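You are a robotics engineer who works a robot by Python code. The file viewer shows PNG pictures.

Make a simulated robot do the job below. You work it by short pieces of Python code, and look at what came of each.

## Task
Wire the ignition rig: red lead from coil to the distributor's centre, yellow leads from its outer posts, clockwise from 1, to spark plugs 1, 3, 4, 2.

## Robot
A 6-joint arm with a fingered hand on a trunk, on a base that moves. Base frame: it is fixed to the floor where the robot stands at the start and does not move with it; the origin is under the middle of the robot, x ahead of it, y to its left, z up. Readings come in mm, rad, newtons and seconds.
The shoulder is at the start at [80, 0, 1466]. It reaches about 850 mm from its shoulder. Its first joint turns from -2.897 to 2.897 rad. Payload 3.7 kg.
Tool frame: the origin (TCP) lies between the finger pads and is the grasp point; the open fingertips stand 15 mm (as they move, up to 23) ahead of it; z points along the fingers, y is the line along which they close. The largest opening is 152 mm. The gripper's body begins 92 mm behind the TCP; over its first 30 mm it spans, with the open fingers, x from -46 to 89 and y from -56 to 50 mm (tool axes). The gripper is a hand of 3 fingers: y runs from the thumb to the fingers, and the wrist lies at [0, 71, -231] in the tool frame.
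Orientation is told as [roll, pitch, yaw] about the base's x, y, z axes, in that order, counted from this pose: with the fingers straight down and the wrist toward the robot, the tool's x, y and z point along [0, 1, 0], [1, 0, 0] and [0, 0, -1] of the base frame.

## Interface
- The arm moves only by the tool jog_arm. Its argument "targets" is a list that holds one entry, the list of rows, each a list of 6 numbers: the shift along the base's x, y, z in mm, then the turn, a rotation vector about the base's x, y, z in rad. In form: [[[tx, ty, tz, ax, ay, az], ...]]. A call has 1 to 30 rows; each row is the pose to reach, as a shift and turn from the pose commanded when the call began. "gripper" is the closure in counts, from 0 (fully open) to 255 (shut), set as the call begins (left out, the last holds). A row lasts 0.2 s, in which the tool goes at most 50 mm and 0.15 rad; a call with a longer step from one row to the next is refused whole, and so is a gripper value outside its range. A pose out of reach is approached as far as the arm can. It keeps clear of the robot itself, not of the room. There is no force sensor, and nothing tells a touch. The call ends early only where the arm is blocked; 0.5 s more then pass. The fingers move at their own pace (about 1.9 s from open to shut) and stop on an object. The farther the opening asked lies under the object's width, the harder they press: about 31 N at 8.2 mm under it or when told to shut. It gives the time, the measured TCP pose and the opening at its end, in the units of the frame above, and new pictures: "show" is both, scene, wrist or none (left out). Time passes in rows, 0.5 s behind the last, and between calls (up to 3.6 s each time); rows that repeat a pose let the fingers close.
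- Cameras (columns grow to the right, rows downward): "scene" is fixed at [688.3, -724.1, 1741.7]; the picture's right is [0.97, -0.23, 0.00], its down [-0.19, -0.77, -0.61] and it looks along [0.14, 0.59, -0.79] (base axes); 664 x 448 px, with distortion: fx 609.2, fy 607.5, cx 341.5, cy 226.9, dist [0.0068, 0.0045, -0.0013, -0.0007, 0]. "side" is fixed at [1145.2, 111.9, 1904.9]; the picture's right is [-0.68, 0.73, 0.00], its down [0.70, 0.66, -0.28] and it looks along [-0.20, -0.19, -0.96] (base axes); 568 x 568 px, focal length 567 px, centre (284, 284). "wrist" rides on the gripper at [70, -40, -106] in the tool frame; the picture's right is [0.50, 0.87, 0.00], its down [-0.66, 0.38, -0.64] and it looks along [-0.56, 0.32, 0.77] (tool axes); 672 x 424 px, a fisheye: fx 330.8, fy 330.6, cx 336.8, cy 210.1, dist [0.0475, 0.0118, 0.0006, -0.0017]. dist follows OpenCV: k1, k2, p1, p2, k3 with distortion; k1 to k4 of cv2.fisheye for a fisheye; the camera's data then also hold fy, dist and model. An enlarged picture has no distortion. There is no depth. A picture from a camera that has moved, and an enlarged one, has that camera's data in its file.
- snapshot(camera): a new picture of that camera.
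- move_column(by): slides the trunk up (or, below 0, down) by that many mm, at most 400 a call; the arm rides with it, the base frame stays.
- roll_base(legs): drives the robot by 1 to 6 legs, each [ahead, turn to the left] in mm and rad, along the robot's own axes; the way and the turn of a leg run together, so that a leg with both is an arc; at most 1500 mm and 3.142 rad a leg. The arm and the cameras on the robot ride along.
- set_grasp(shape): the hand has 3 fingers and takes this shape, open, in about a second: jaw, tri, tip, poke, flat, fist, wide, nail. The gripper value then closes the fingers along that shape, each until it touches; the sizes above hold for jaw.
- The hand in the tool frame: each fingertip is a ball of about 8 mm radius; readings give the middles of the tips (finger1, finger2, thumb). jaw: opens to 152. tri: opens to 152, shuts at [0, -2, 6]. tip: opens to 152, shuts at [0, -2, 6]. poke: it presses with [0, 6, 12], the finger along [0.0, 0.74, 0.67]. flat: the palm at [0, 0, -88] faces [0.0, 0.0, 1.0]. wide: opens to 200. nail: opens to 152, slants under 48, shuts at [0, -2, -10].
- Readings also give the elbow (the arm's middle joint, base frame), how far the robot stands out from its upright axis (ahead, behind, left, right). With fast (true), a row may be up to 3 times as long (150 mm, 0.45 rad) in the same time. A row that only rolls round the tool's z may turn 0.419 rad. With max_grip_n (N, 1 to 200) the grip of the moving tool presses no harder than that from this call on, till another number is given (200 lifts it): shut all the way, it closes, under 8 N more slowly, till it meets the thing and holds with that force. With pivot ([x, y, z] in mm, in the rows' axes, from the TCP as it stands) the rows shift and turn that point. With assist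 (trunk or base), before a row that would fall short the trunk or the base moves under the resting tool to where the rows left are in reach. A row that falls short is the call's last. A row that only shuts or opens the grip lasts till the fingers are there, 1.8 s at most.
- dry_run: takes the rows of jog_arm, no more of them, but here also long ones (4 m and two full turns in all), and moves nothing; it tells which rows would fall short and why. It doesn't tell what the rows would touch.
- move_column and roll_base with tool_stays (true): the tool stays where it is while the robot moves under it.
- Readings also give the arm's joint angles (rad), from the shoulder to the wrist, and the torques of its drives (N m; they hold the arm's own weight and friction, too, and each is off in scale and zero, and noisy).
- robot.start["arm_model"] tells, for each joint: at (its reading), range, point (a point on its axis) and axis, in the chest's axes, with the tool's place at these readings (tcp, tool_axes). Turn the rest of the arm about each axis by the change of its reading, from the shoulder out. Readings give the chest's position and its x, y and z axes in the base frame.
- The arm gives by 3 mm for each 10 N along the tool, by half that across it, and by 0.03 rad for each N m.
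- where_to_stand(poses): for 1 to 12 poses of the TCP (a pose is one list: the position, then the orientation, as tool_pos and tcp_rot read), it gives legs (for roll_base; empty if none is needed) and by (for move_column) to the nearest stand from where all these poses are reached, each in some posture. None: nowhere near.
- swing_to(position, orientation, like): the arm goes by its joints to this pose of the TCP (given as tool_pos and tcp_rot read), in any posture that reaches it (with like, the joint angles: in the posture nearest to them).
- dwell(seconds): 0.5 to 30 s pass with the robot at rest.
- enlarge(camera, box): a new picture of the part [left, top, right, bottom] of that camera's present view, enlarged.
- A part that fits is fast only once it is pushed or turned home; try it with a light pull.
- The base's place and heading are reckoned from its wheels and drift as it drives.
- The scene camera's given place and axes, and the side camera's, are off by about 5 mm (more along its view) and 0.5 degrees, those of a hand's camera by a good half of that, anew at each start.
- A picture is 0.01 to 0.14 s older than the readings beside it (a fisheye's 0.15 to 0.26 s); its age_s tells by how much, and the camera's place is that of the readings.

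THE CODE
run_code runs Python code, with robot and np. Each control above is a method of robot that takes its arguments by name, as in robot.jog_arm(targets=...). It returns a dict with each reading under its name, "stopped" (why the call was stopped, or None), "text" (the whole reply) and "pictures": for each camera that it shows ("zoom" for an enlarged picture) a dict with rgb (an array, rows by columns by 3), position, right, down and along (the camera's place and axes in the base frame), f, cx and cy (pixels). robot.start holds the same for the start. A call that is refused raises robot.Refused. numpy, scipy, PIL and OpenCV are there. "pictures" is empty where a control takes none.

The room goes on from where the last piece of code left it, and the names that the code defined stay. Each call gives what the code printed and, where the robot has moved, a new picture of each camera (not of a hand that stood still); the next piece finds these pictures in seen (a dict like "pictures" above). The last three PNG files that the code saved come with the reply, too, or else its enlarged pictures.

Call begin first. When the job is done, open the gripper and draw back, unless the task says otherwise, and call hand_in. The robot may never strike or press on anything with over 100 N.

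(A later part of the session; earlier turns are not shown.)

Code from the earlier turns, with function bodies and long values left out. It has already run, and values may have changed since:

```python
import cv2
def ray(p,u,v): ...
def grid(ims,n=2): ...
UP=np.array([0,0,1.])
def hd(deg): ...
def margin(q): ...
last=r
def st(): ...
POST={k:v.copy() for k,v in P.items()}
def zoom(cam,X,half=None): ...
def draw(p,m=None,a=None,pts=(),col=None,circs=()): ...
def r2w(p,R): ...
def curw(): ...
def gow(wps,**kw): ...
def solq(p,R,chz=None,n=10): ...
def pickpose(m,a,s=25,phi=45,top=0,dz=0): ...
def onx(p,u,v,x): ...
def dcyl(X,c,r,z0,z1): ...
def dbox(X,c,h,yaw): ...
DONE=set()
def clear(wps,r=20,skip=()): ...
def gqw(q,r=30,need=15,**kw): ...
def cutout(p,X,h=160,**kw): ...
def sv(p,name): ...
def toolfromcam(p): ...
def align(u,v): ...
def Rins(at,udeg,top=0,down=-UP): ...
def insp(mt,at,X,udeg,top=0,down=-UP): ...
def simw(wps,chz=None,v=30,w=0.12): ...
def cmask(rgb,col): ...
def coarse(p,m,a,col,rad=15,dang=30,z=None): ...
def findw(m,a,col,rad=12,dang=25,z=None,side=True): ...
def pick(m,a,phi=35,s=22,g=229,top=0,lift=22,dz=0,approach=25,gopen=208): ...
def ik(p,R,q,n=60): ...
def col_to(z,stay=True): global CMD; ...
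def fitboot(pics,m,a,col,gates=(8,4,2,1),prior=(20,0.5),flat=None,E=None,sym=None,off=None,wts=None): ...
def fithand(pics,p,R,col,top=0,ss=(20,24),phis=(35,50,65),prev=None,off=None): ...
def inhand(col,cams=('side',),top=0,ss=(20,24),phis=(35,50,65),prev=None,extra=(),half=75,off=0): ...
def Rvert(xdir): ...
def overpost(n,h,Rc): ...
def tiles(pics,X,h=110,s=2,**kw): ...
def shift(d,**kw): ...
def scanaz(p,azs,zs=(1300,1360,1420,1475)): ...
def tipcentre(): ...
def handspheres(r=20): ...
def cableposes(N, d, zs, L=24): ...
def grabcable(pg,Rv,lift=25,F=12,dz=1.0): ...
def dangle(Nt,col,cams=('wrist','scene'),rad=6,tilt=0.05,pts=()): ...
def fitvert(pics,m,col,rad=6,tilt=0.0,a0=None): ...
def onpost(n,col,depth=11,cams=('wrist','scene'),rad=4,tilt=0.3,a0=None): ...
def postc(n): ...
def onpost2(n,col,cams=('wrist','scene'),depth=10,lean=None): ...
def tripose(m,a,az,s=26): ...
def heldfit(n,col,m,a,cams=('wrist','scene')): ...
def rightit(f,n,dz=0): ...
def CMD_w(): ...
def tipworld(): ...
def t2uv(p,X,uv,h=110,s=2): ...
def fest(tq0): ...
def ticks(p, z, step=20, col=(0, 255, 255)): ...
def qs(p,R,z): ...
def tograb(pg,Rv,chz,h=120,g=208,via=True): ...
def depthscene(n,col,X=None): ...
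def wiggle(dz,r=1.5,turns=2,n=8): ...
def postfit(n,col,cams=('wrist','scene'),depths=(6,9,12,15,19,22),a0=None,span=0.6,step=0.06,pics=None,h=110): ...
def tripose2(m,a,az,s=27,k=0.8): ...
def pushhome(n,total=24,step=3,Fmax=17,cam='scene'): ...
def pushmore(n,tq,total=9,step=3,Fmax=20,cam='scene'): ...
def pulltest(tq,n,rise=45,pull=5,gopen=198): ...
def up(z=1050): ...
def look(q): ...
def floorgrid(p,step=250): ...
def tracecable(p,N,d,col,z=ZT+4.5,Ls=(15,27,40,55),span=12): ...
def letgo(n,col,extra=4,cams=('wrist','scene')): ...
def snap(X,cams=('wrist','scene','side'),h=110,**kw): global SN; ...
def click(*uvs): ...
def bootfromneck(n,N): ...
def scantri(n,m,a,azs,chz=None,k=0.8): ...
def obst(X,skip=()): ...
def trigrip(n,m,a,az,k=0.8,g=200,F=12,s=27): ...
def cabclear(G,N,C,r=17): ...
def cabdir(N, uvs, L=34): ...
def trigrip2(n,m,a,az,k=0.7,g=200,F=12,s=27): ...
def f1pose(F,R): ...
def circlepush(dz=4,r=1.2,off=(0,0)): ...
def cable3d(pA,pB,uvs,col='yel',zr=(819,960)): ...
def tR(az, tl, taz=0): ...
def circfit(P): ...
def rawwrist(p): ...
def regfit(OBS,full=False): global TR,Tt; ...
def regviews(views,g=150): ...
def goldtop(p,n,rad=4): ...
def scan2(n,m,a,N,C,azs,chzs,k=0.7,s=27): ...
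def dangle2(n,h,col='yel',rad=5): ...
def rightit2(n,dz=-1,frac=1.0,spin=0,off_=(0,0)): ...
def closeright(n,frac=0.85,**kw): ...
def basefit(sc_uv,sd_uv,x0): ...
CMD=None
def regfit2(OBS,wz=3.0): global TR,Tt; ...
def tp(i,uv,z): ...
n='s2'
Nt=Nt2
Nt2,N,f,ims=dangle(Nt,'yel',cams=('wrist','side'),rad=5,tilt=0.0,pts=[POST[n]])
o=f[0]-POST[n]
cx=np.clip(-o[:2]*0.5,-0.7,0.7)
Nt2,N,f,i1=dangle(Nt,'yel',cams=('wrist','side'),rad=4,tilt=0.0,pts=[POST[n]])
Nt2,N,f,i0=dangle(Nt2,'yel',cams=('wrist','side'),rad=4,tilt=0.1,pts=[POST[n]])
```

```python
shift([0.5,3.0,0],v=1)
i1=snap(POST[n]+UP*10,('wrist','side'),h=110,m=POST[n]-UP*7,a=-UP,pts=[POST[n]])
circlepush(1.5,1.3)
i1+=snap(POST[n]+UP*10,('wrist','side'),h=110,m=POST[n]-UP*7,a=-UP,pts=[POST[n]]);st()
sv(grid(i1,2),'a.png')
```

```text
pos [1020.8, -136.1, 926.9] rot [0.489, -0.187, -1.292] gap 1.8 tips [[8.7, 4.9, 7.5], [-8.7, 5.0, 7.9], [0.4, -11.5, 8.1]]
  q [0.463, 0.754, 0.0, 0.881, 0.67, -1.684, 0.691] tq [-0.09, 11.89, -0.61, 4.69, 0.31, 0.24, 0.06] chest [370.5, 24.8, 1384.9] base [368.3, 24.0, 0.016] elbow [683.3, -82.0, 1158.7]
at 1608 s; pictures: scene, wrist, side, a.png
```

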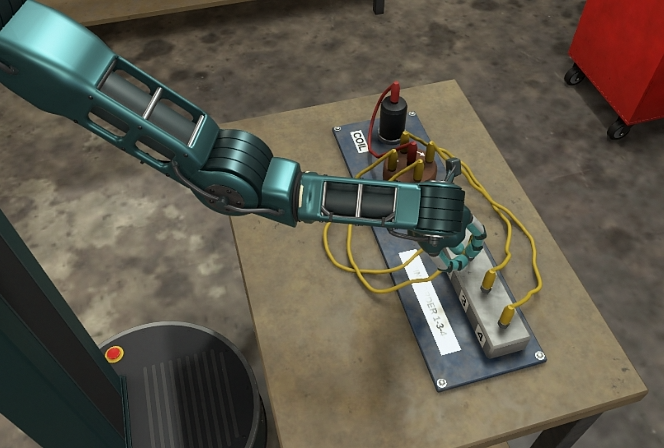

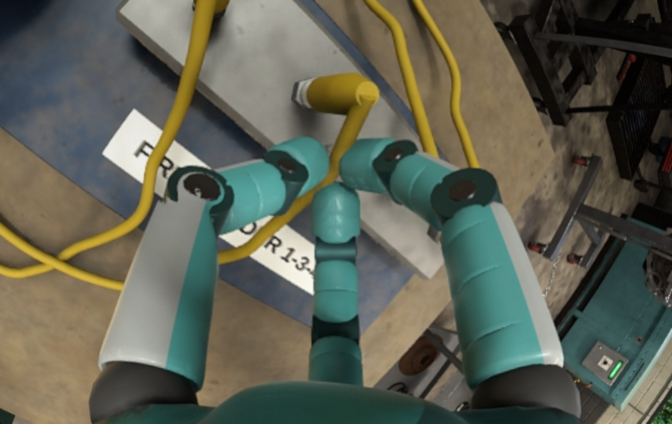

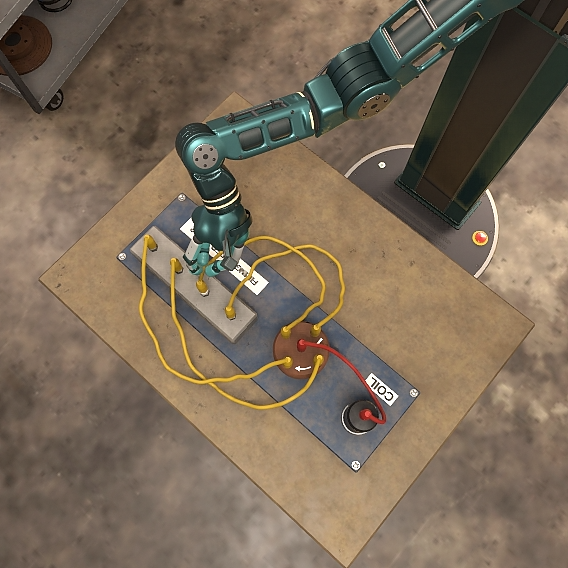

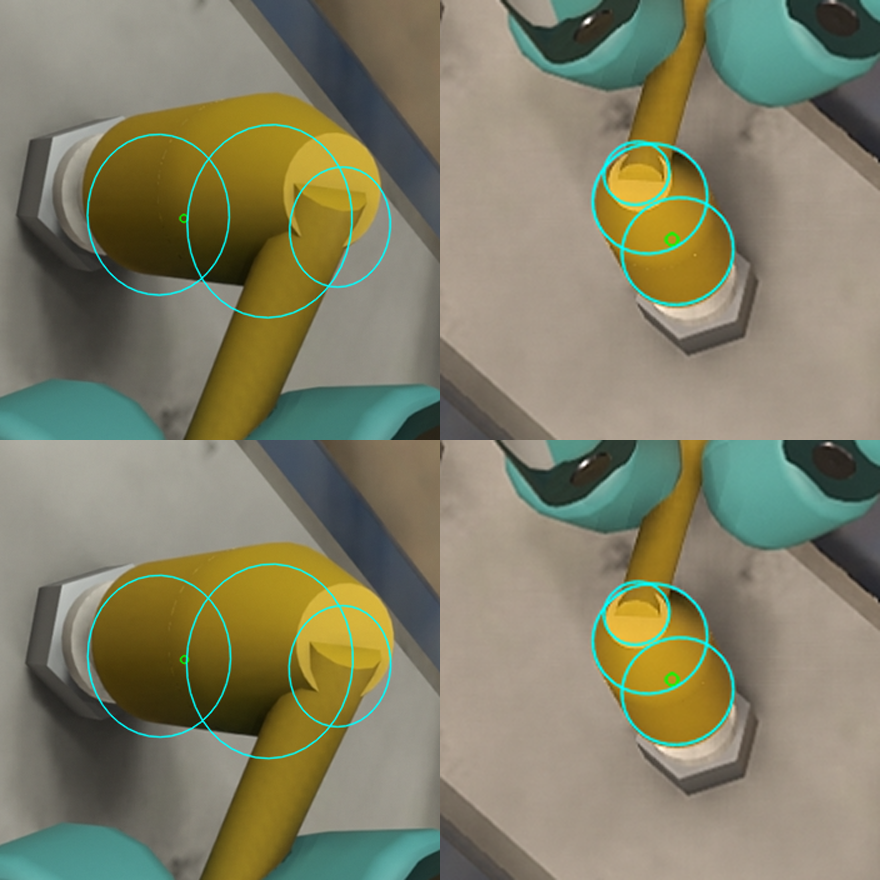

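```python
shift([0,0,0],gripper=232,hold=5);st()
i1=snap(POST[n]+UP*10,('wrist','side'),h=110,m=POST[n]-UP*7,a=-UP,pts=[POST[n]])
sv(grid(i1,2),'a.png')
```

```text
pos [1021.0, -136.1, 926.5] rot [0.489, -0.187, -1.292] gap 15.0 tips [[14.6, 7.3, 5.1], [-13.4, 7.6, 5.8], [0.0, -15.8, 5.9]]
  q [0.461, 0.754, 0.0, 0.88, 0.67, -1.684, 0.691] tq [-0.03, 12.45, -0.41, 4.75, 0.37, 0.34, -0.03] chest [370.8, 24.8, 1384.8] base [368.3, 24.0, 0.016] elbow [683.3, -82.0, 1158.7]
at 1610 s; pictures: scene, wrist, side, a.png
```

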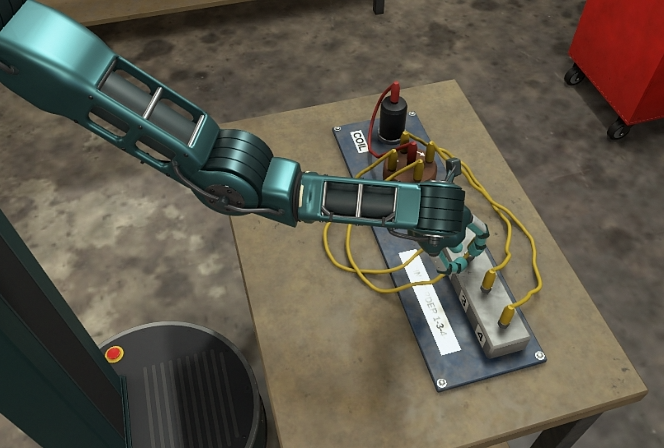

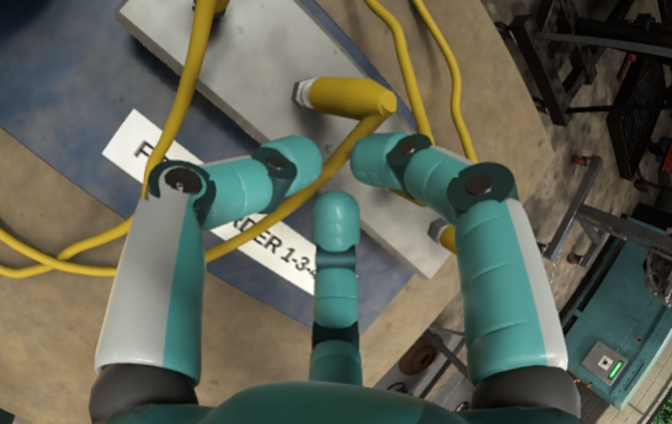

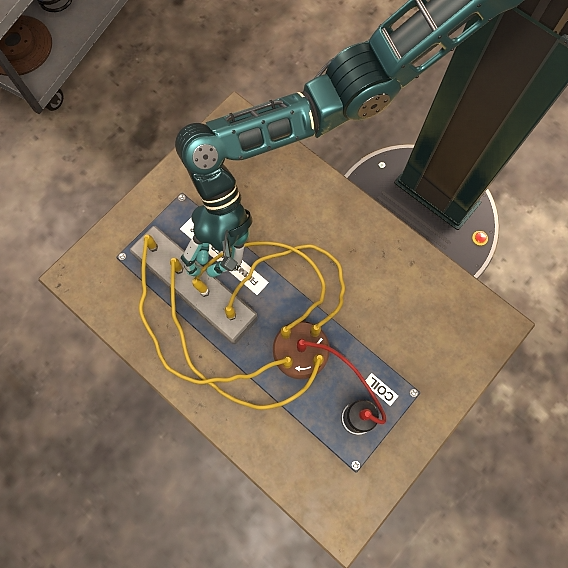

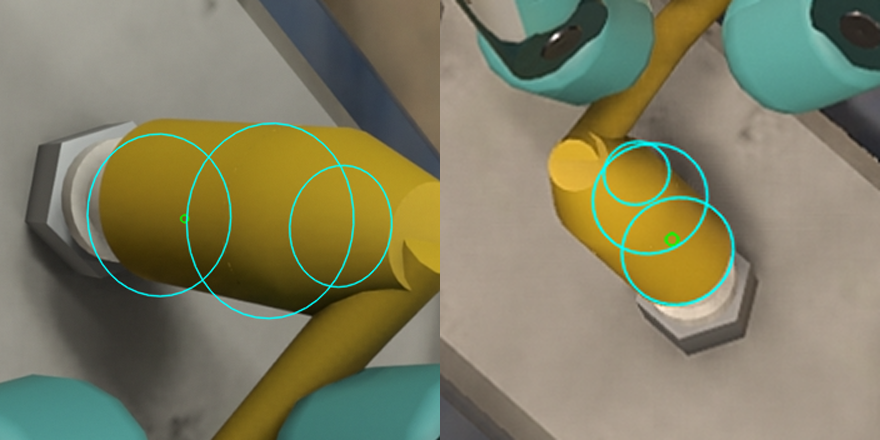

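```python
shift([-2,0,5],v=1.5)
i1=snap(POST[n]+UP*15,('wrist','side'),h=110,m=POST[n]-UP*7,a=-UP,pts=[POST[n]])
shift([-6,0,18],v=3);shift([-10,0,25],v=6)
p,R=curw();wps=[(np.array([1020,-170,1000.]),tR(330,0.25,0))];print(simw(wps))
gow(wps,v=10,w=0.08,hold=2,gripper=200)
ims=snap(POST[n]+UP*20,('scene','side','wrist'),h=110,pts=[POST[n]])
sv(grid(ims+i1,3),'a.png')
```

```text
((True, 0.16293126307882644, array([ 0.371,  0.723,  0.   ,  1.219,  0.758, -1.533,  1.824])), [(63.5, 's1'), (65.6, 's3'), (68.7, 's2')])
at 1617 s; pictures: scene, wrist, side, a.png
```

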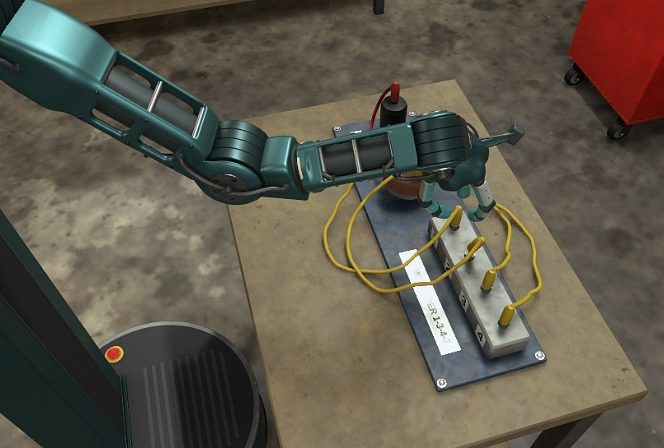

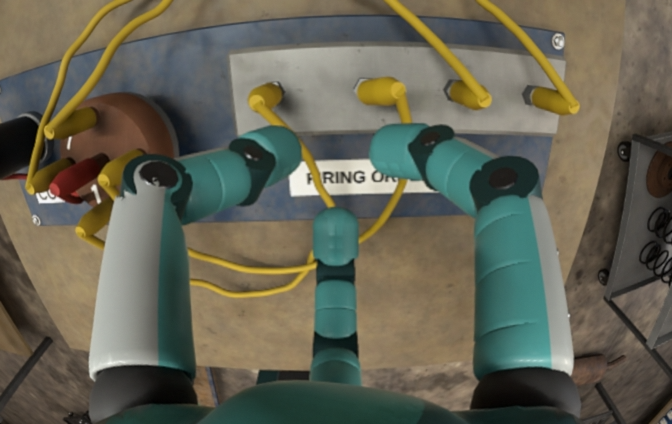

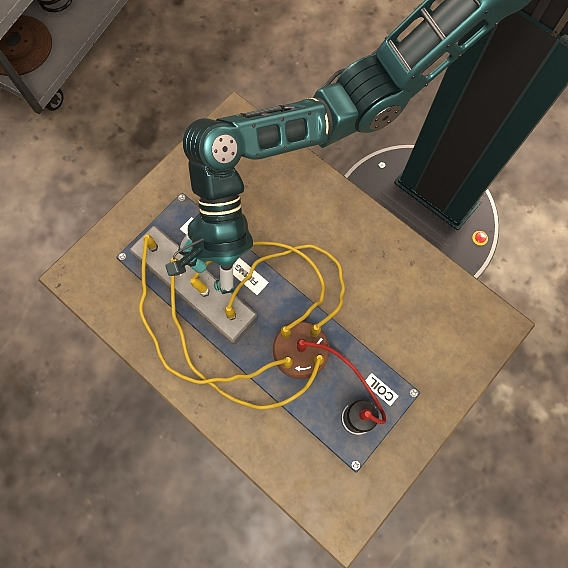

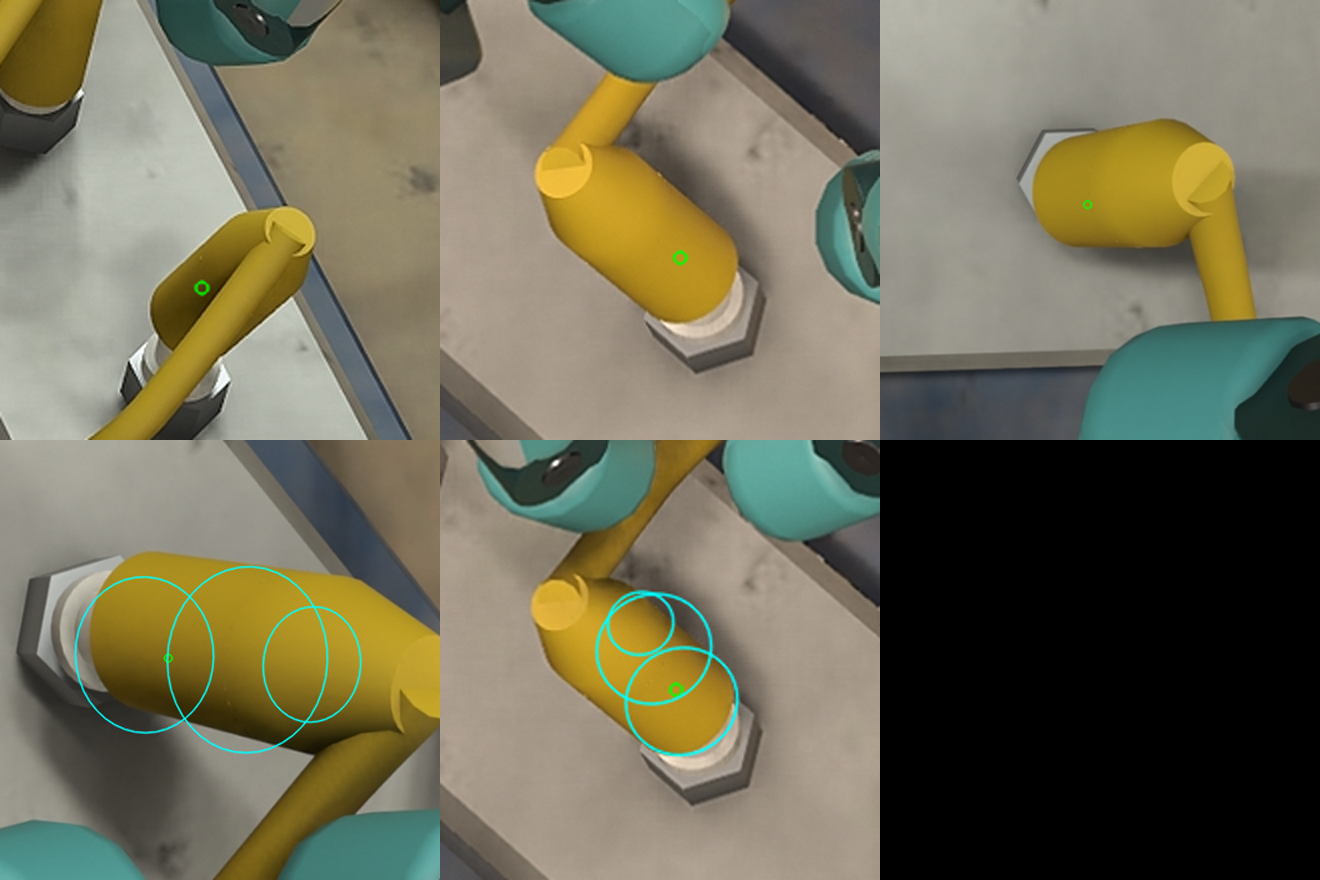

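```python
r_=click((289,231),(564,171),None);print(r_)
rw=click((289,231),(564,171),(1203,178));print(rw)
N=r_[0];m,a=bootfromneck(n,N);print(N-POST[n],m-POST[n],a,np.degrees(np.arccos(-a[2])))
C=cabdir(N,[(170,385),(625,90),(1232,310)])
scan2(n,m,a,N,C,[270,280,290,300,310,320,330,340,20,30,40],[1385,1330],k=0.8,s=29)
pw=SN[0][2];o,dd=ray(pw,*t2uv(pw,SN[1],(1203%440,178),110));e=N-o;print('wrist offset',-(e-dd*(e@dd)))
```

```text
(array([1054.929, -205.605,  938.135]), [0.1, 0.1])
(array([1055.372, -205.547,  937.817]), [0.2, 0.6, 0.8])
[  5.602 -12.309  31.166] [ 0.     0.    -8.068] [-0.135  0.297 -0.945] 19.01882727705968
cable az 206.84462077783212 elev -44.50374381289547 cond 0.6646321498068769
270 cab -8.6 [(13.0, 's3'), (38.7, 's1')] end [(22.1, 's1')] [(1385, [], [(0.15, 2.85)]), (1330, [], [])]
280 cab -5.8 [(7.9, 's3'), (38.8, 'block')] end [(24.2, 's3')] [(1385, [], [(0.44, 2.56)]), (1330, [], [(0.34, 2.66)])]
290 cab -3.1 [(4.5, 's3'), (38.1, 'block')] end [(21.1, 's3')] [(1385, [], [(0.37, 2.28)]), (1330, [], [(0.56, 2.44)])]
300 cab -0.6 [(3.4, 's3'), (37.5, 'block')] end [(19.7, 's3')] [(1385, [], []), (1330, [], [(0.67, 2.22)])]
310 cab 1.6 [(5.1, 's3'), (37.1, 'block')] end [(20.2, 's3')] [(1385, [], []), (1330, [], [(0.52, 2.01)])]
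320 cab 1.4 [(9.6, 's3'), (37.0, 'block')] end [(22.6, 's3')] [(1385, [], []), (1330, [], [])]
330 cab -1.0 [(15.4, 's3'), (37.0, 'block')] end [(24.4, 's1')] [(1385, [], []), (1330, [], [])]
340 cab -3.7 [(21.4, 's3'), (37.2, 'block')] end [(18.9, 's1')] [(1385, [], []), (1330, [], [])]
20 cab -11.3 [(18.8, 's3'), (36.0, 's1')] end [(17.1, 's1')] [(1385, [], []), (1330, [], [])]
30 cab -8.6 [(13.0, 's3'), (38.7, 's1')] end [(22.1, 's1')] [(1385, [], []), (1330, [], [])]
40 cab -5.8 [(7.9, 's3'), (38.8, 'block')] end [(24.2, 's3')] [(1385, [], []), (1330, [], [])]
wrist offset [ 1.219  0.074 -0.125]
at 1617 s; pictures: none, as the robot has not moved
```

```python
def qs2(p,R,z):
    S_=solq(p,R,z,12);return [(round(margin(q),2),np.round(q[[3,5,6]],2).tolist()) for q in S_ if q[5]<0][:1]
for az in (290,300,310):
  for k in (0.8,0.5,0.3):
    G=tripose2(m,a,az,k=k,s=29);E=(POST[n]-UP*14,Rvert(hd(az)))
    print(az,k,'cab',cabclear(G,N,C),clear([(G[0]-a*20,G[1]),G],23,skip=(n,))[:1],[(z,qs2(*G,z)) for z in (1300,1260,1220)])
  print('   end',[(z,qs2(*E,z)) for z in (1300,1260,1220)])
```

```text
290 0.8 cab -3.1 [(4.5, 's3')] [(1300, []), (1260, []), (1220, [])]
290 0.5 cab -3.1 [(7.3, 's3')] [(1300, [(0.34, [0.37, -1.12, 2.38])]), (1260, [(0.52, [0.59, -1.28, 2.49])]), (1220, [(0.45, [0.69, -1.39, 2.55])])]
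290 0.3 cab -3.1 [(9.2, 's3')] [(1300, [(0.55, [0.64, -1.2, 2.45])]), (1260, [(0.48, [0.76, -1.32, 2.52])]), (1220, [(0.43, [0.83, -1.42, 2.57])])]
   end [(1300, [(0.54, [0.79, -1.15, 2.46])]), (1260, [(0.48, [0.91, -1.27, 2.52])]), (1220, [(0.44, [0.99, -1.38, 2.56])])]
300 0.8 cab -0.6 [(3.4, 's3')] [(1300, []), (1260, []), (1220, [])]
300 0.5 cab -0.7 [(6.4, 's3')] [(1300, []), (1260, [(0.31, [0.35, -1.26, 2.23])]), (1220, [(0.5, [0.53, -1.39, 2.34])])]
300 0.3 cab -0.8 [(8.4, 's3')] [(1300, [(0.42, [0.45, -1.21, 2.21])]), (1260, [(0.6, [0.63, -1.34, 2.31])]), (1220, [(0.57, [0.72, -1.44, 2.38])])]
   end [(1300, [(0.66, [0.69, -1.19, 2.25])]), (1260, [(0.68, [0.83, -1.31, 2.33])]), (1220, [(0.59, [0.92, -1.42, 2.38])])]
310 0.8 cab 1.6 [(5.1, 's3')] [(1300, []), (1260, []), (1220, [])]
310 0.5 cab 1.4 [(8.0, 's3')] [(1300, []), (1260, []), (1220, [])]
310 0.3 cab 1.2 [(9.8, 's3')] [(1300, []), (1260, [(0.35, [0.39, -1.33, 2.07])]), (1220, [(0.51, [0.55, -1.45, 2.17])])]
   end [(1300, [(0.49, [0.52, -1.21, 2.03])]), (1260, [(0.65, [0.71, -1.35, 2.13])]), (1220, [(0.55, [0.81, -1.46, 2.2])])]
at 1617 s; pictures: none, as the robot has not moved
```

```python
col_to(1310)
wps=[(np.array([1052,-205,978.]),Rvert(hd(302)))];print(simw(wps),simw(wps,1235))
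gow(wps,v=10,w=0.08,hold=1,gripper=200)
col_to(1235);st()
ims=trigrip2(n,m,a,302,k=0.5,s=29,g=200)
st();sv(grid(ims,2),'a.png')
```

```text
((True, 0.3641753751084442, array([ 0.359,  1.033,  0.   ,  0.835,  0.522, -1.397,  2.306])), [(45.1, 's3'), (56.5, 's2'), (61.6, 's1')]) ((True, 0.23330214577126296, array([ 0.359,  1.124,  0.   ,  0.924,  0.513, -1.554,  2.395])), [(45.1, 's3'), (56.5, 's2'), (61.6, 's1')])
pos [1053.0, -125.8, 976.2] rot [-0.001, 0.003, -2.618] gap 32.6 tips [[20.9, 12.3, 7.5], [-20.9, 12.6, 6.2], [-0.1, -25.2, 5.8]]
  q [0.358, 1.119, 0.0, 0.927, 0.511, -1.546, 2.4] tq [0.27, 14.22, -0.8, 4.7, 0.13, 0.94, 0.01] chest [372.7, 24.9, 1236.0] base [368.3, 24.0, 0.016] elbow [759.6, -80.8, 1118.8]
(True, 0.27597479423230603)
at [ 0.134 -0.615 -1.682]
pos [1053.9, -124.4, 927.1] rot [-0.158, 0.022, -2.609] gap 32.6 tips [[20.9, 12.3, 7.5], [-20.9, 12.6, 6.2], [-0.1, -25.2, 5.8]]
  q [0.4, 1.232, 0.0, 0.447, 0.658, -1.344, 2.244] tq [-0.11, 14.72, -0.67, 5.0, 0.31, 0.57, 0.1] chest [372.9, 27.3, 1242.8] base [368.3, 24.0, 0.016] elbow [763.4, -99.1, 1163.7]
at 1627 s; pictures: scene, wrist, side, a.png
```

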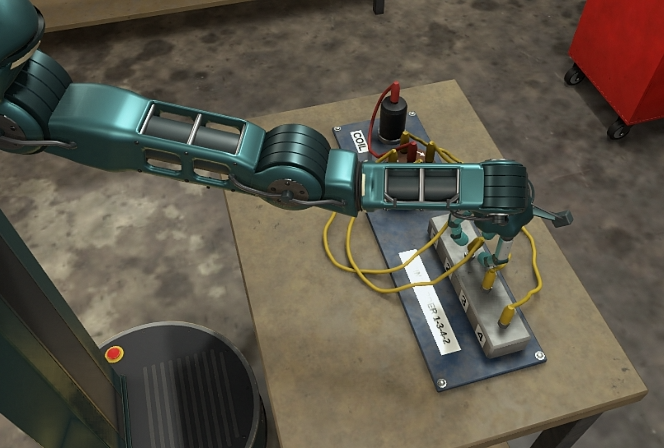

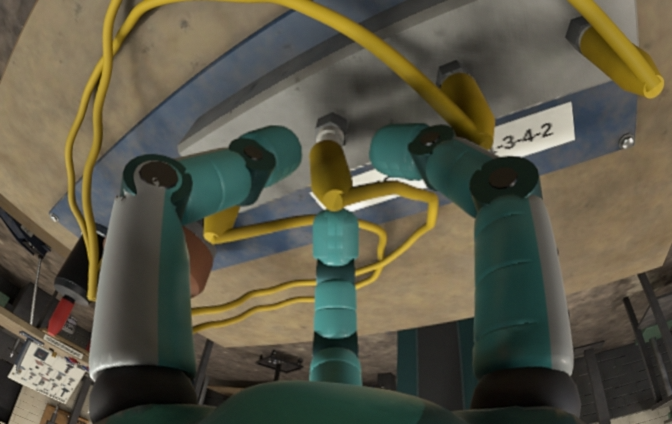

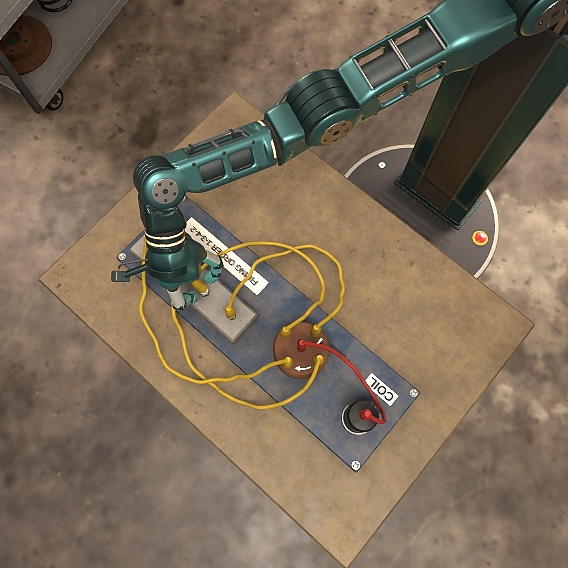

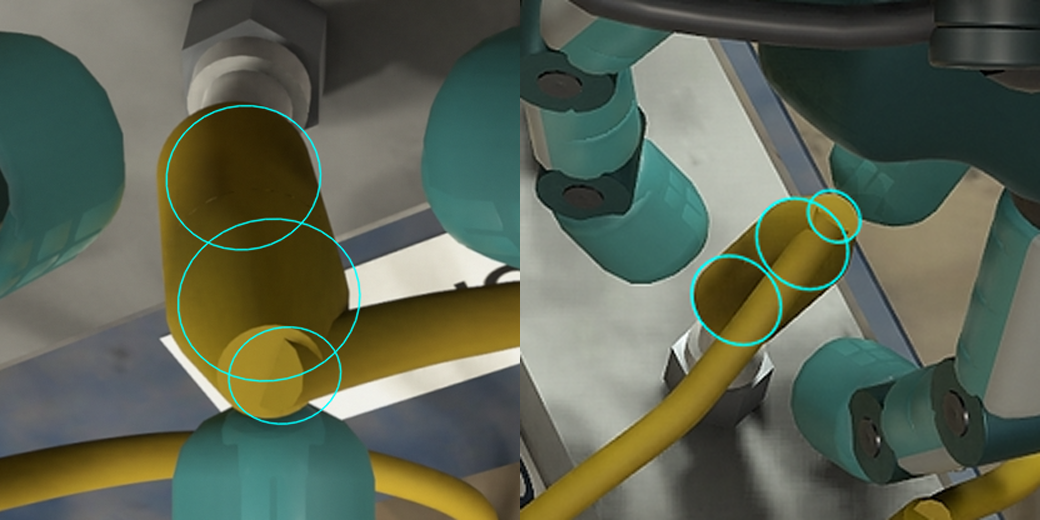

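```python
shift([0.9,1.7,1.2],v=1.5)
ims=closeright(n,frac=0.5,spin=0,off_=(0.8,0.3))
st();sv(grid(ims,2),'a.png')
```

```text
[[11.7, 7.0, 5.1], [-12.7, 8.6, 4.9], [0.0, -14.4, 6.0]] [-1.008  0.05   0.   ] 14.484721374156862 [ 2.805 -8.761 21.286]
tilt 19.8 end tool z [-0.031 -0.017 -0.999] (True, 0.47166488986364186) [(17.8, 's3'), (31.1, 'block'), (40.7, 's1')]
(array([-1.   ,  0.175,  0.   ]), np.float64(14.417477279728892)) [ 1.764 -0.794 22.671]
pos [1052.4, -116.2, 931.7] rot [-0.004, -0.035, -2.615] gap 16.3 tips [[11.7, 7.0, 5.1], [-12.7, 8.6, 4.9], [0.1, -14.2, 5.2]]
  q [0.332, 1.059, 0.0, 0.867, 0.48, -1.463, 2.367] tq [-0.36, 14.62, -0.46, 4.4, 0.36, 0.34, 0.28] chest [373.0, 27.1, 1242.8] base [368.3, 24.0, 0.016] elbow [754.3, -69.2, 1107.3]
at 1632 s; pictures: scene, wrist, side, a.png
```

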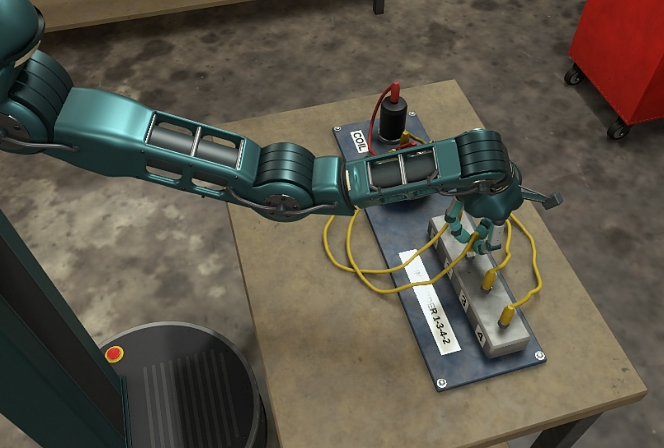

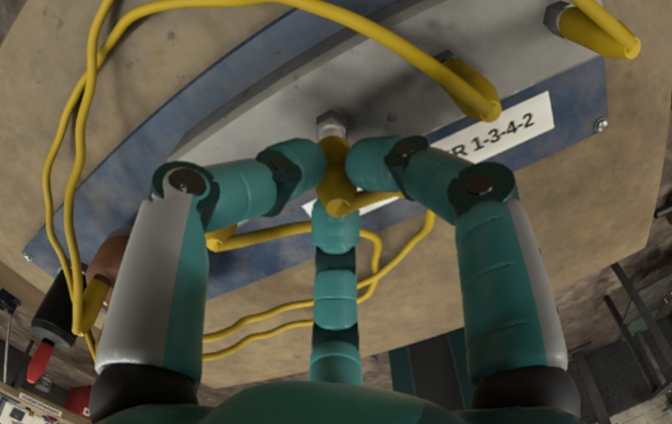

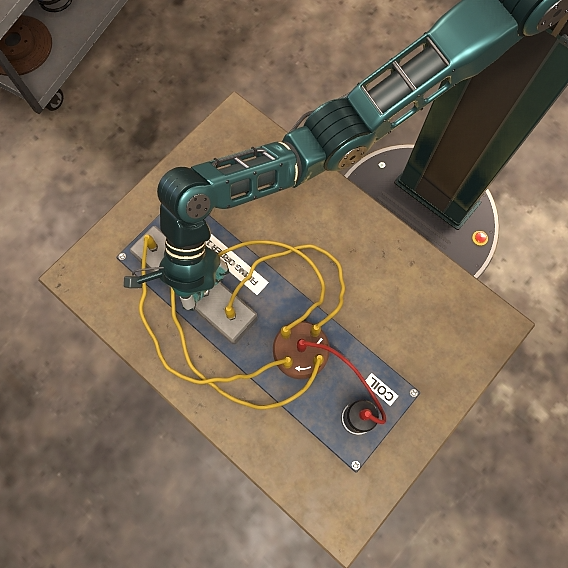

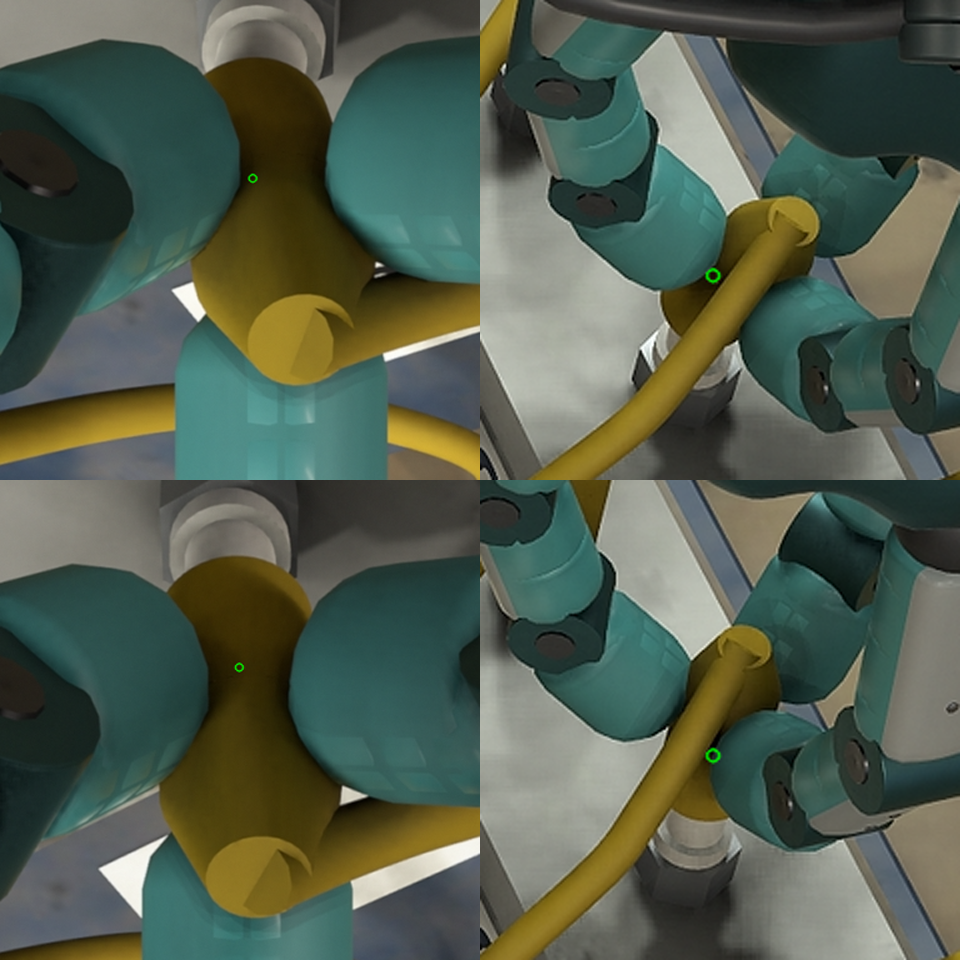

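```python
shift([0.3,0.6,0],v=1)
ims,tq=pushhome(n,total=9)
shift([0,0,0],gripper=240,max_grip_n=15,hold=3)
ims+=pushmore(n,tq,total=15,Fmax=16)
sv(grid(ims,4),'a.png')
```

```text
cmd -5.1 act -5.4 F 2.4 off 1.6 r 13.8
cmd -8.1 act -5.4 F 3.5 off 1.6 r 13.8
cmd -11.1 act -8.1 F 3.4 off 1.3 r 13.7
cmd -5.8 act -2.5 F 4.3 off 1.3 r 13.7
cmd -8.8 act -3.5 F 6.5 off 1.3 r 13.7
cmd -11.8 act -5.3 F 8.8 off 1.2 r 13.7
cmd -14.8 act -5.3 F 11.3 off 1.3 r 13.6
cmd -17.8 act -9.6 F 10.2 off 1.3 r 13.6
at 1644 s; pictures: scene, wrist, side, a.png
```

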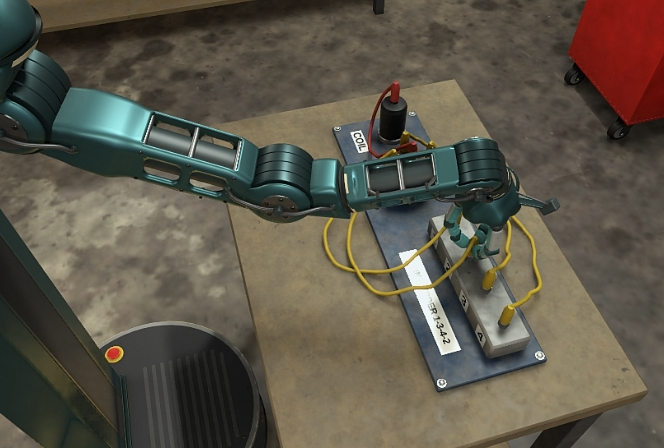

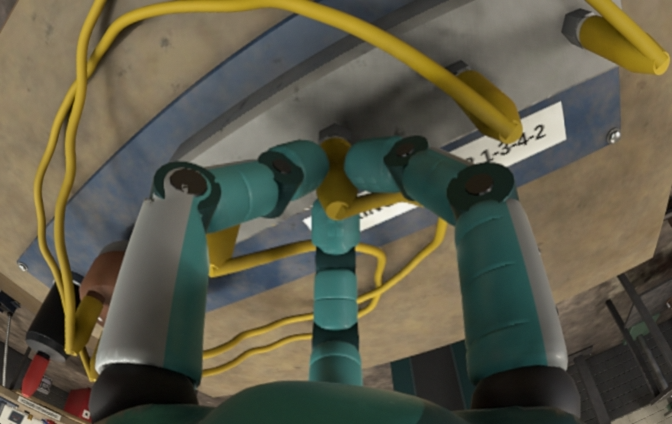

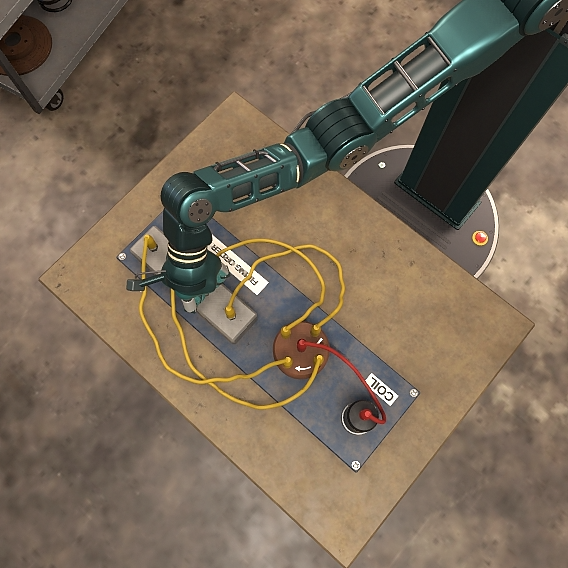

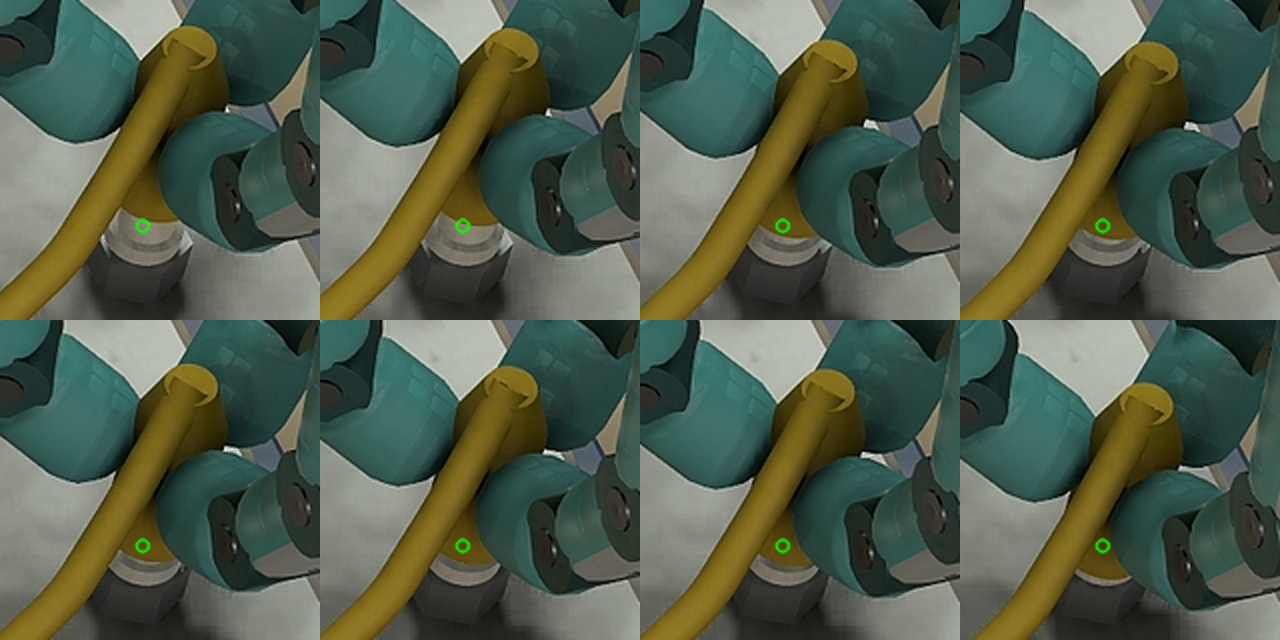

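```python
ims=pushmore(n,tq,total=6,Fmax=13.5)
z=last['tool_pos'][2];shift([0,0,z+1-CMD[0][2]],v=2,hold=1);F0=fest(tq);z1=last['tool_pos'][2];print('neutral',F0)
for k in range(3):
    shift([0,0,3],v=1,hold=1);F=fest(tq);print('pull',round(F,1),'rose',round(last['tool_pos'][2]-z1,1))
    if F<-3.5: break
shift([0,0,z1-CMD[0][2]-1],v=1.5,hold=1);print(fest(tq))
shift([0,0,0],gripper=203,hold=4)
shift([0,0,55],v=6)
p,R=curw();wps=[(p+[-25,20,35],tR(310,0.35,350))];print(simw(wps));gow(wps,v=10,hold=2)
d_,dx,im=depthscene(n,'yel');print('depth',d_,dx)
sv(grid(ims+[cv2.resize(im,(320,320))],3),'a.png')
```

```text
cmd -11.2 act -0.5 F 12.5 off 1.7 r 13.4
cmd -14.2 act 0.1 F 16.6 off 1.7 r 13.5
stop
neutral 1.4805397941547997
pull -3.6 rose 2.8
1.7452244914009893
((True, 0.3787446859725705, array([ 0.35 ,  0.801,  0.   ,  1.622,  0.609, -1.622,  2.334])), [(56.1, 's3'), (56.5, 's1'), (56.9, 's2')])
depth 21.5 1
at 1657 s; pictures: scene, wrist, side, a.png
```

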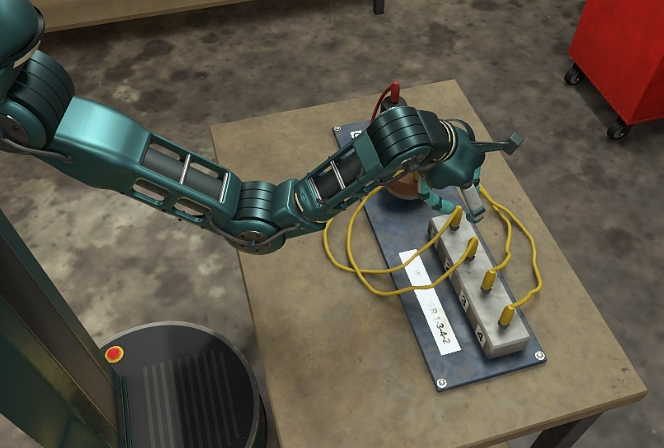

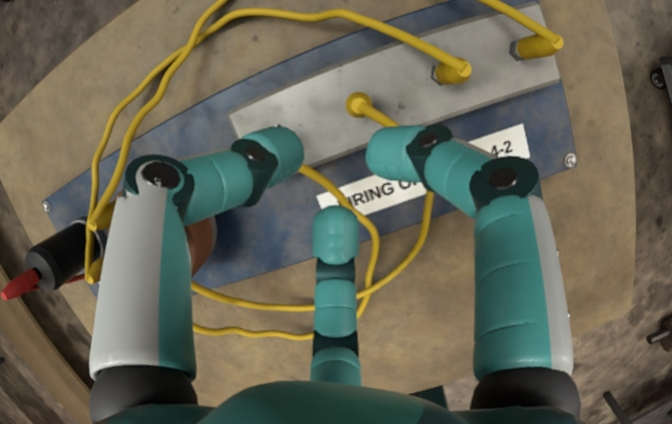

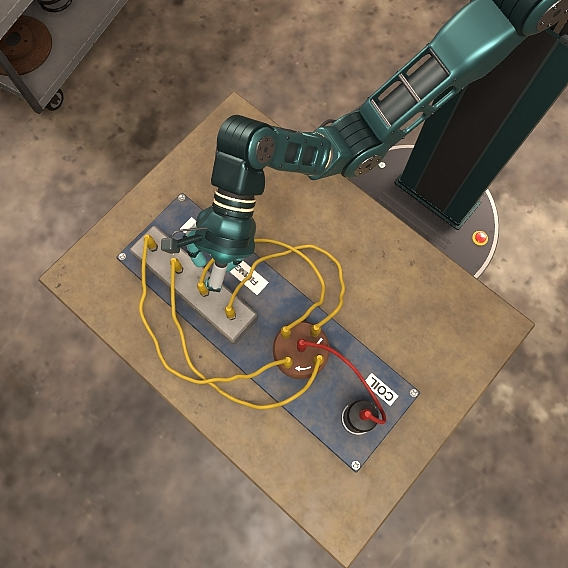

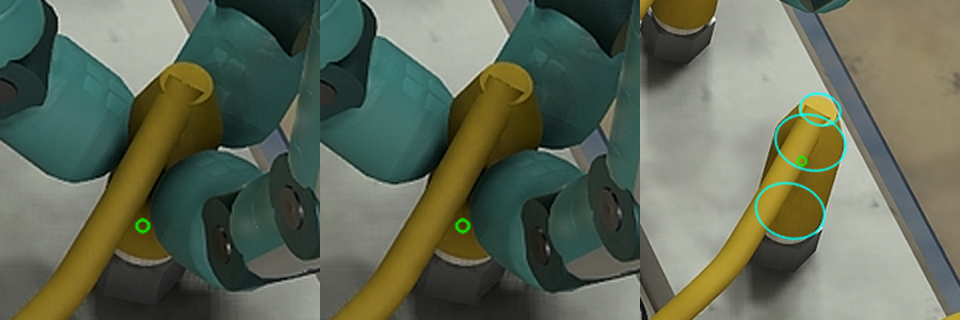

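```python
DONE.add('s2')
col_to(1330)
p,R=curw();wps=[(np.array([950,-170,1030.]),tR(340,0.7,0))];print(simw(wps));gow(wps,v=15,hold=1,gripper=120)
col_to(1440)
wps=[(np.array([900,-170,1020.]),tR(30,1.0,0)),(np.array([880,-190,975.]),tR(90,1.2,0))]
print(simw(wps));gow(wps,v=15,w=0.1,hold=3);st()
ims=[]
for nn in ['s1','s2','s3','s4']:
    pc=zoom('wrist',POST[nn]-UP*10,half=40);ims+=[draw(pc,pts=[POST[nn],POST[nn]-UP*22])]
sv(grid(ims,2),'a.png')
```

```text
((True, 0.3363198497675426, array([ 0.513,  0.408,  0.   ,  1.971,  0.999, -1.671,  1.694])), [(71.2, 's2'), (76.1, 's1'), (96.1, 's3')])
((True, 0.2817761983497409, array([ 0.518, -0.076,  0.   ,  1.877,  0.225, -1.352, -0.469])), [(112.0, 'table'), (124.3, 'plate'), (126.5, 's2')])
pos [882.9, -106.8, 974.9] rot [-0.009, -1.198, -0.016] gap 79.7 tips [[41.7, 23.9, 6.4], [-42.3, 23.1, 5.8], [-0.1, -48.1, 6.0]]
  q [0.513, -0.073, 0.0, 1.881, 0.22, -1.36, -0.466] tq [-0.05, 5.29, -0.59, 5.58, 0.13, 0.88, 0.14] chest [372.9, 27.4, 1441.2] base [368.3, 24.0, 0.016] elbow [464.1, 23.9, 1096.7]
at 1668 s; pictures: scene, wrist, side, a.png
```

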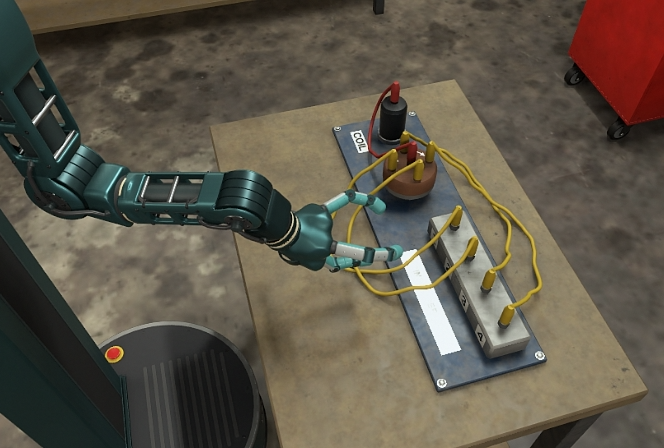

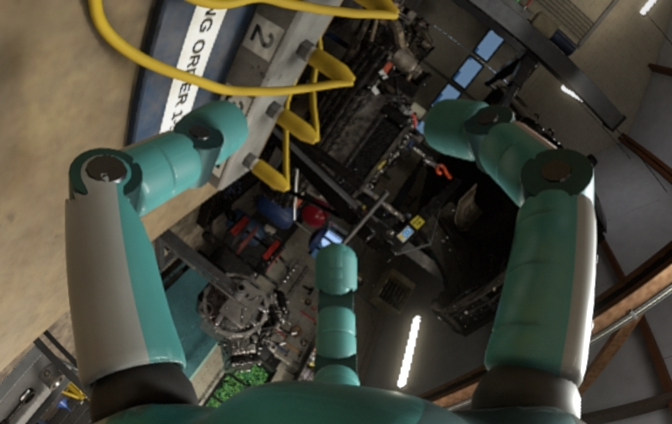

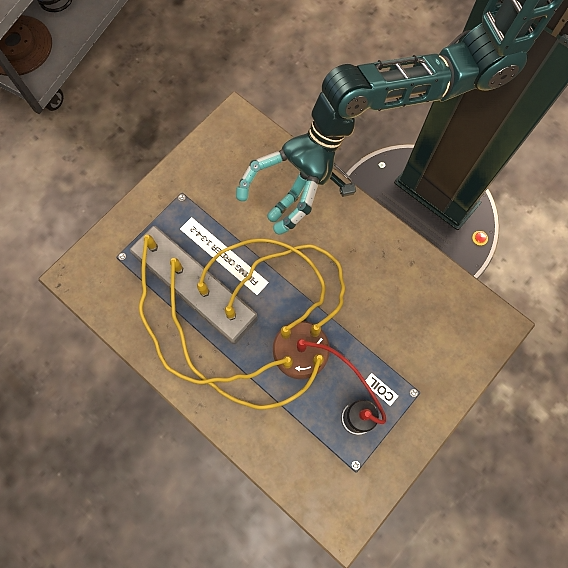

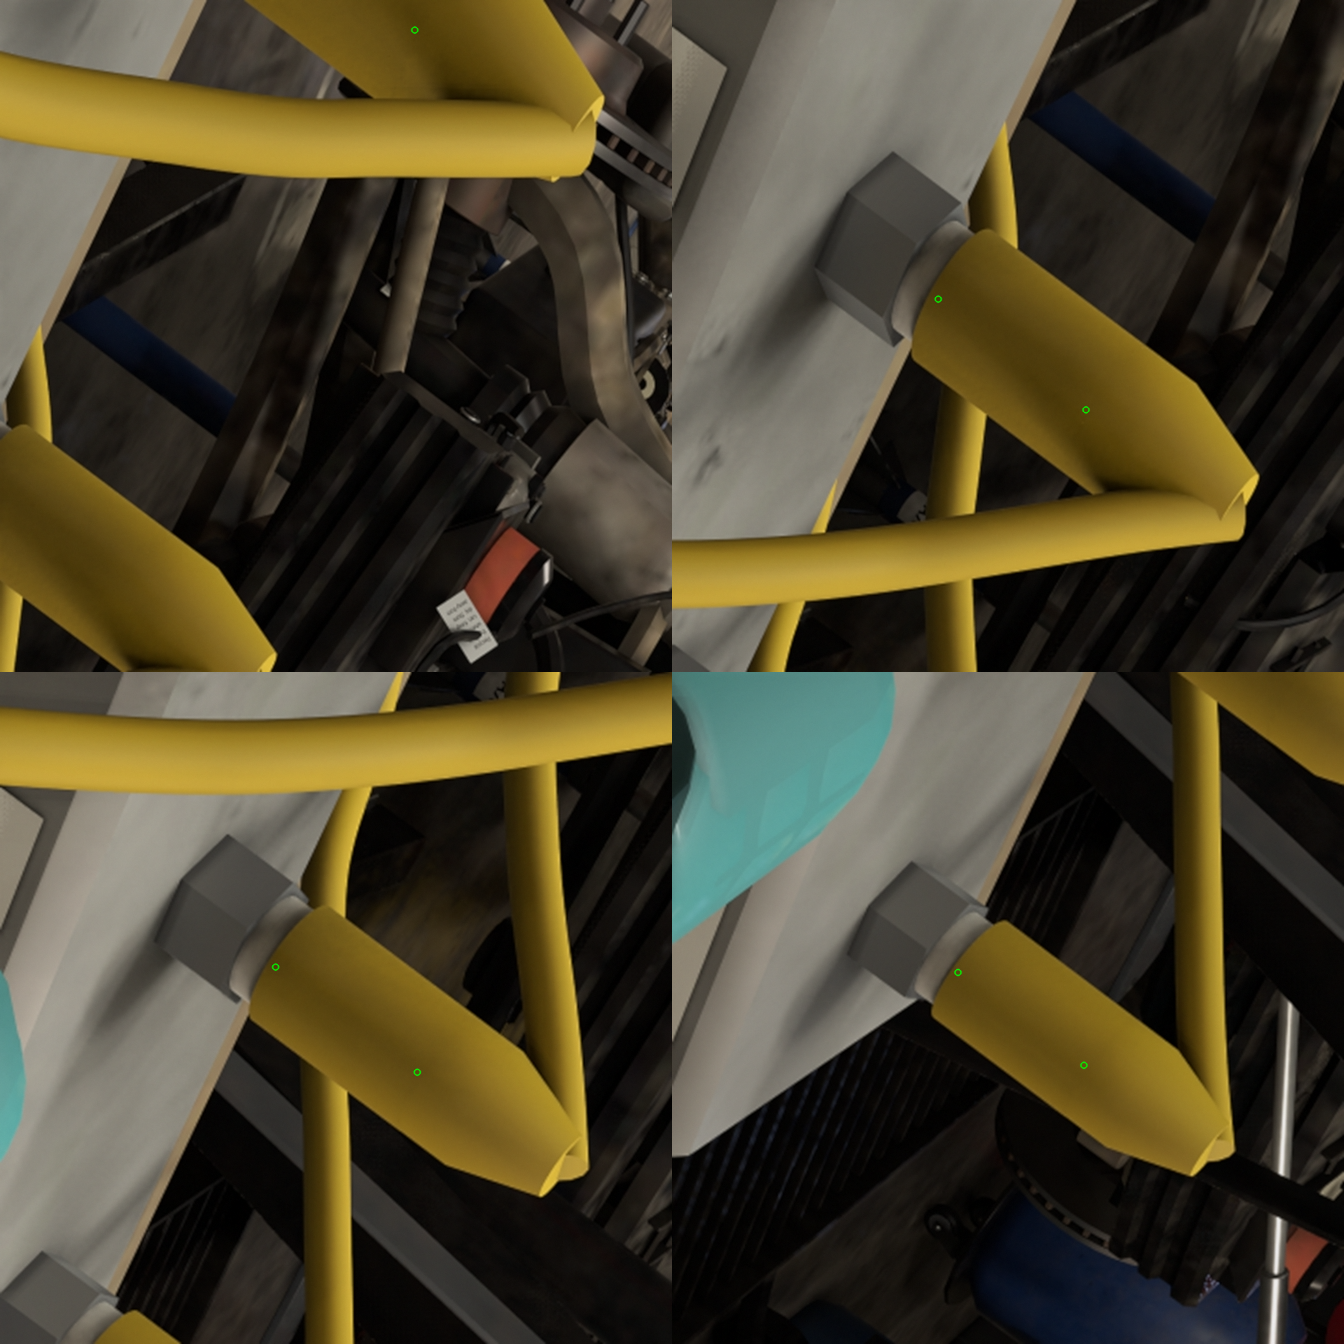

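```python
p,R=curw()
ims=[]
wps=[(np.array([850,-110,985.]),R)];print(simw(wps));gow(wps,v=15,hold=3)
pc=zoom('wrist',POST['s1']-UP*10,half=40);ims+=[draw(pc,pts=[POST['s1']])]
wps=[(np.array([835,10,1000.]),R)];print(simw(wps));gow(wps,v=15,hold=3)
pc=zoom('wrist',POST['c']-UP*10,half=75);ims+=[pc['rgb']]
wps=[(np.array([835,150,1010.]),R)];print(simw(wps));gow(wps,v=15,hold=3)
pc=zoom('wrist',POST['c']-UP*10,half=60);ims+=[pc['rgb']]
pc=zoom('wrist',POST['coil']-UP*10,half=45);ims+=[pc['rgb']]
sv(grid(ims,2),'a.png')
```

```text
((True, 0.5017447892438645, array([ 0.249, -0.234,  0.   ,  2.064,  0.098, -1.34 , -0.205])), [(115.7, 'table'), (129.9, 'plate'), (144.4, 'p1')])
((True, 0.4331566062149128, array([-0.322, -0.242,  0.   ,  2.128, -0.177, -1.418,  0.35 ])), [(120.0, 'p1'), (127.4, 'table'), (133.7, 'cap')])
((True, 0.42946640293910554, array([-0.783,  0.003,  0.   ,  1.927, -0.363, -1.578,  0.758])), [(122.1, 'p1'), (136.0, 'cap'), (138.8, 'table')])
at 1675 s; pictures: scene, wrist, side, a.png
```

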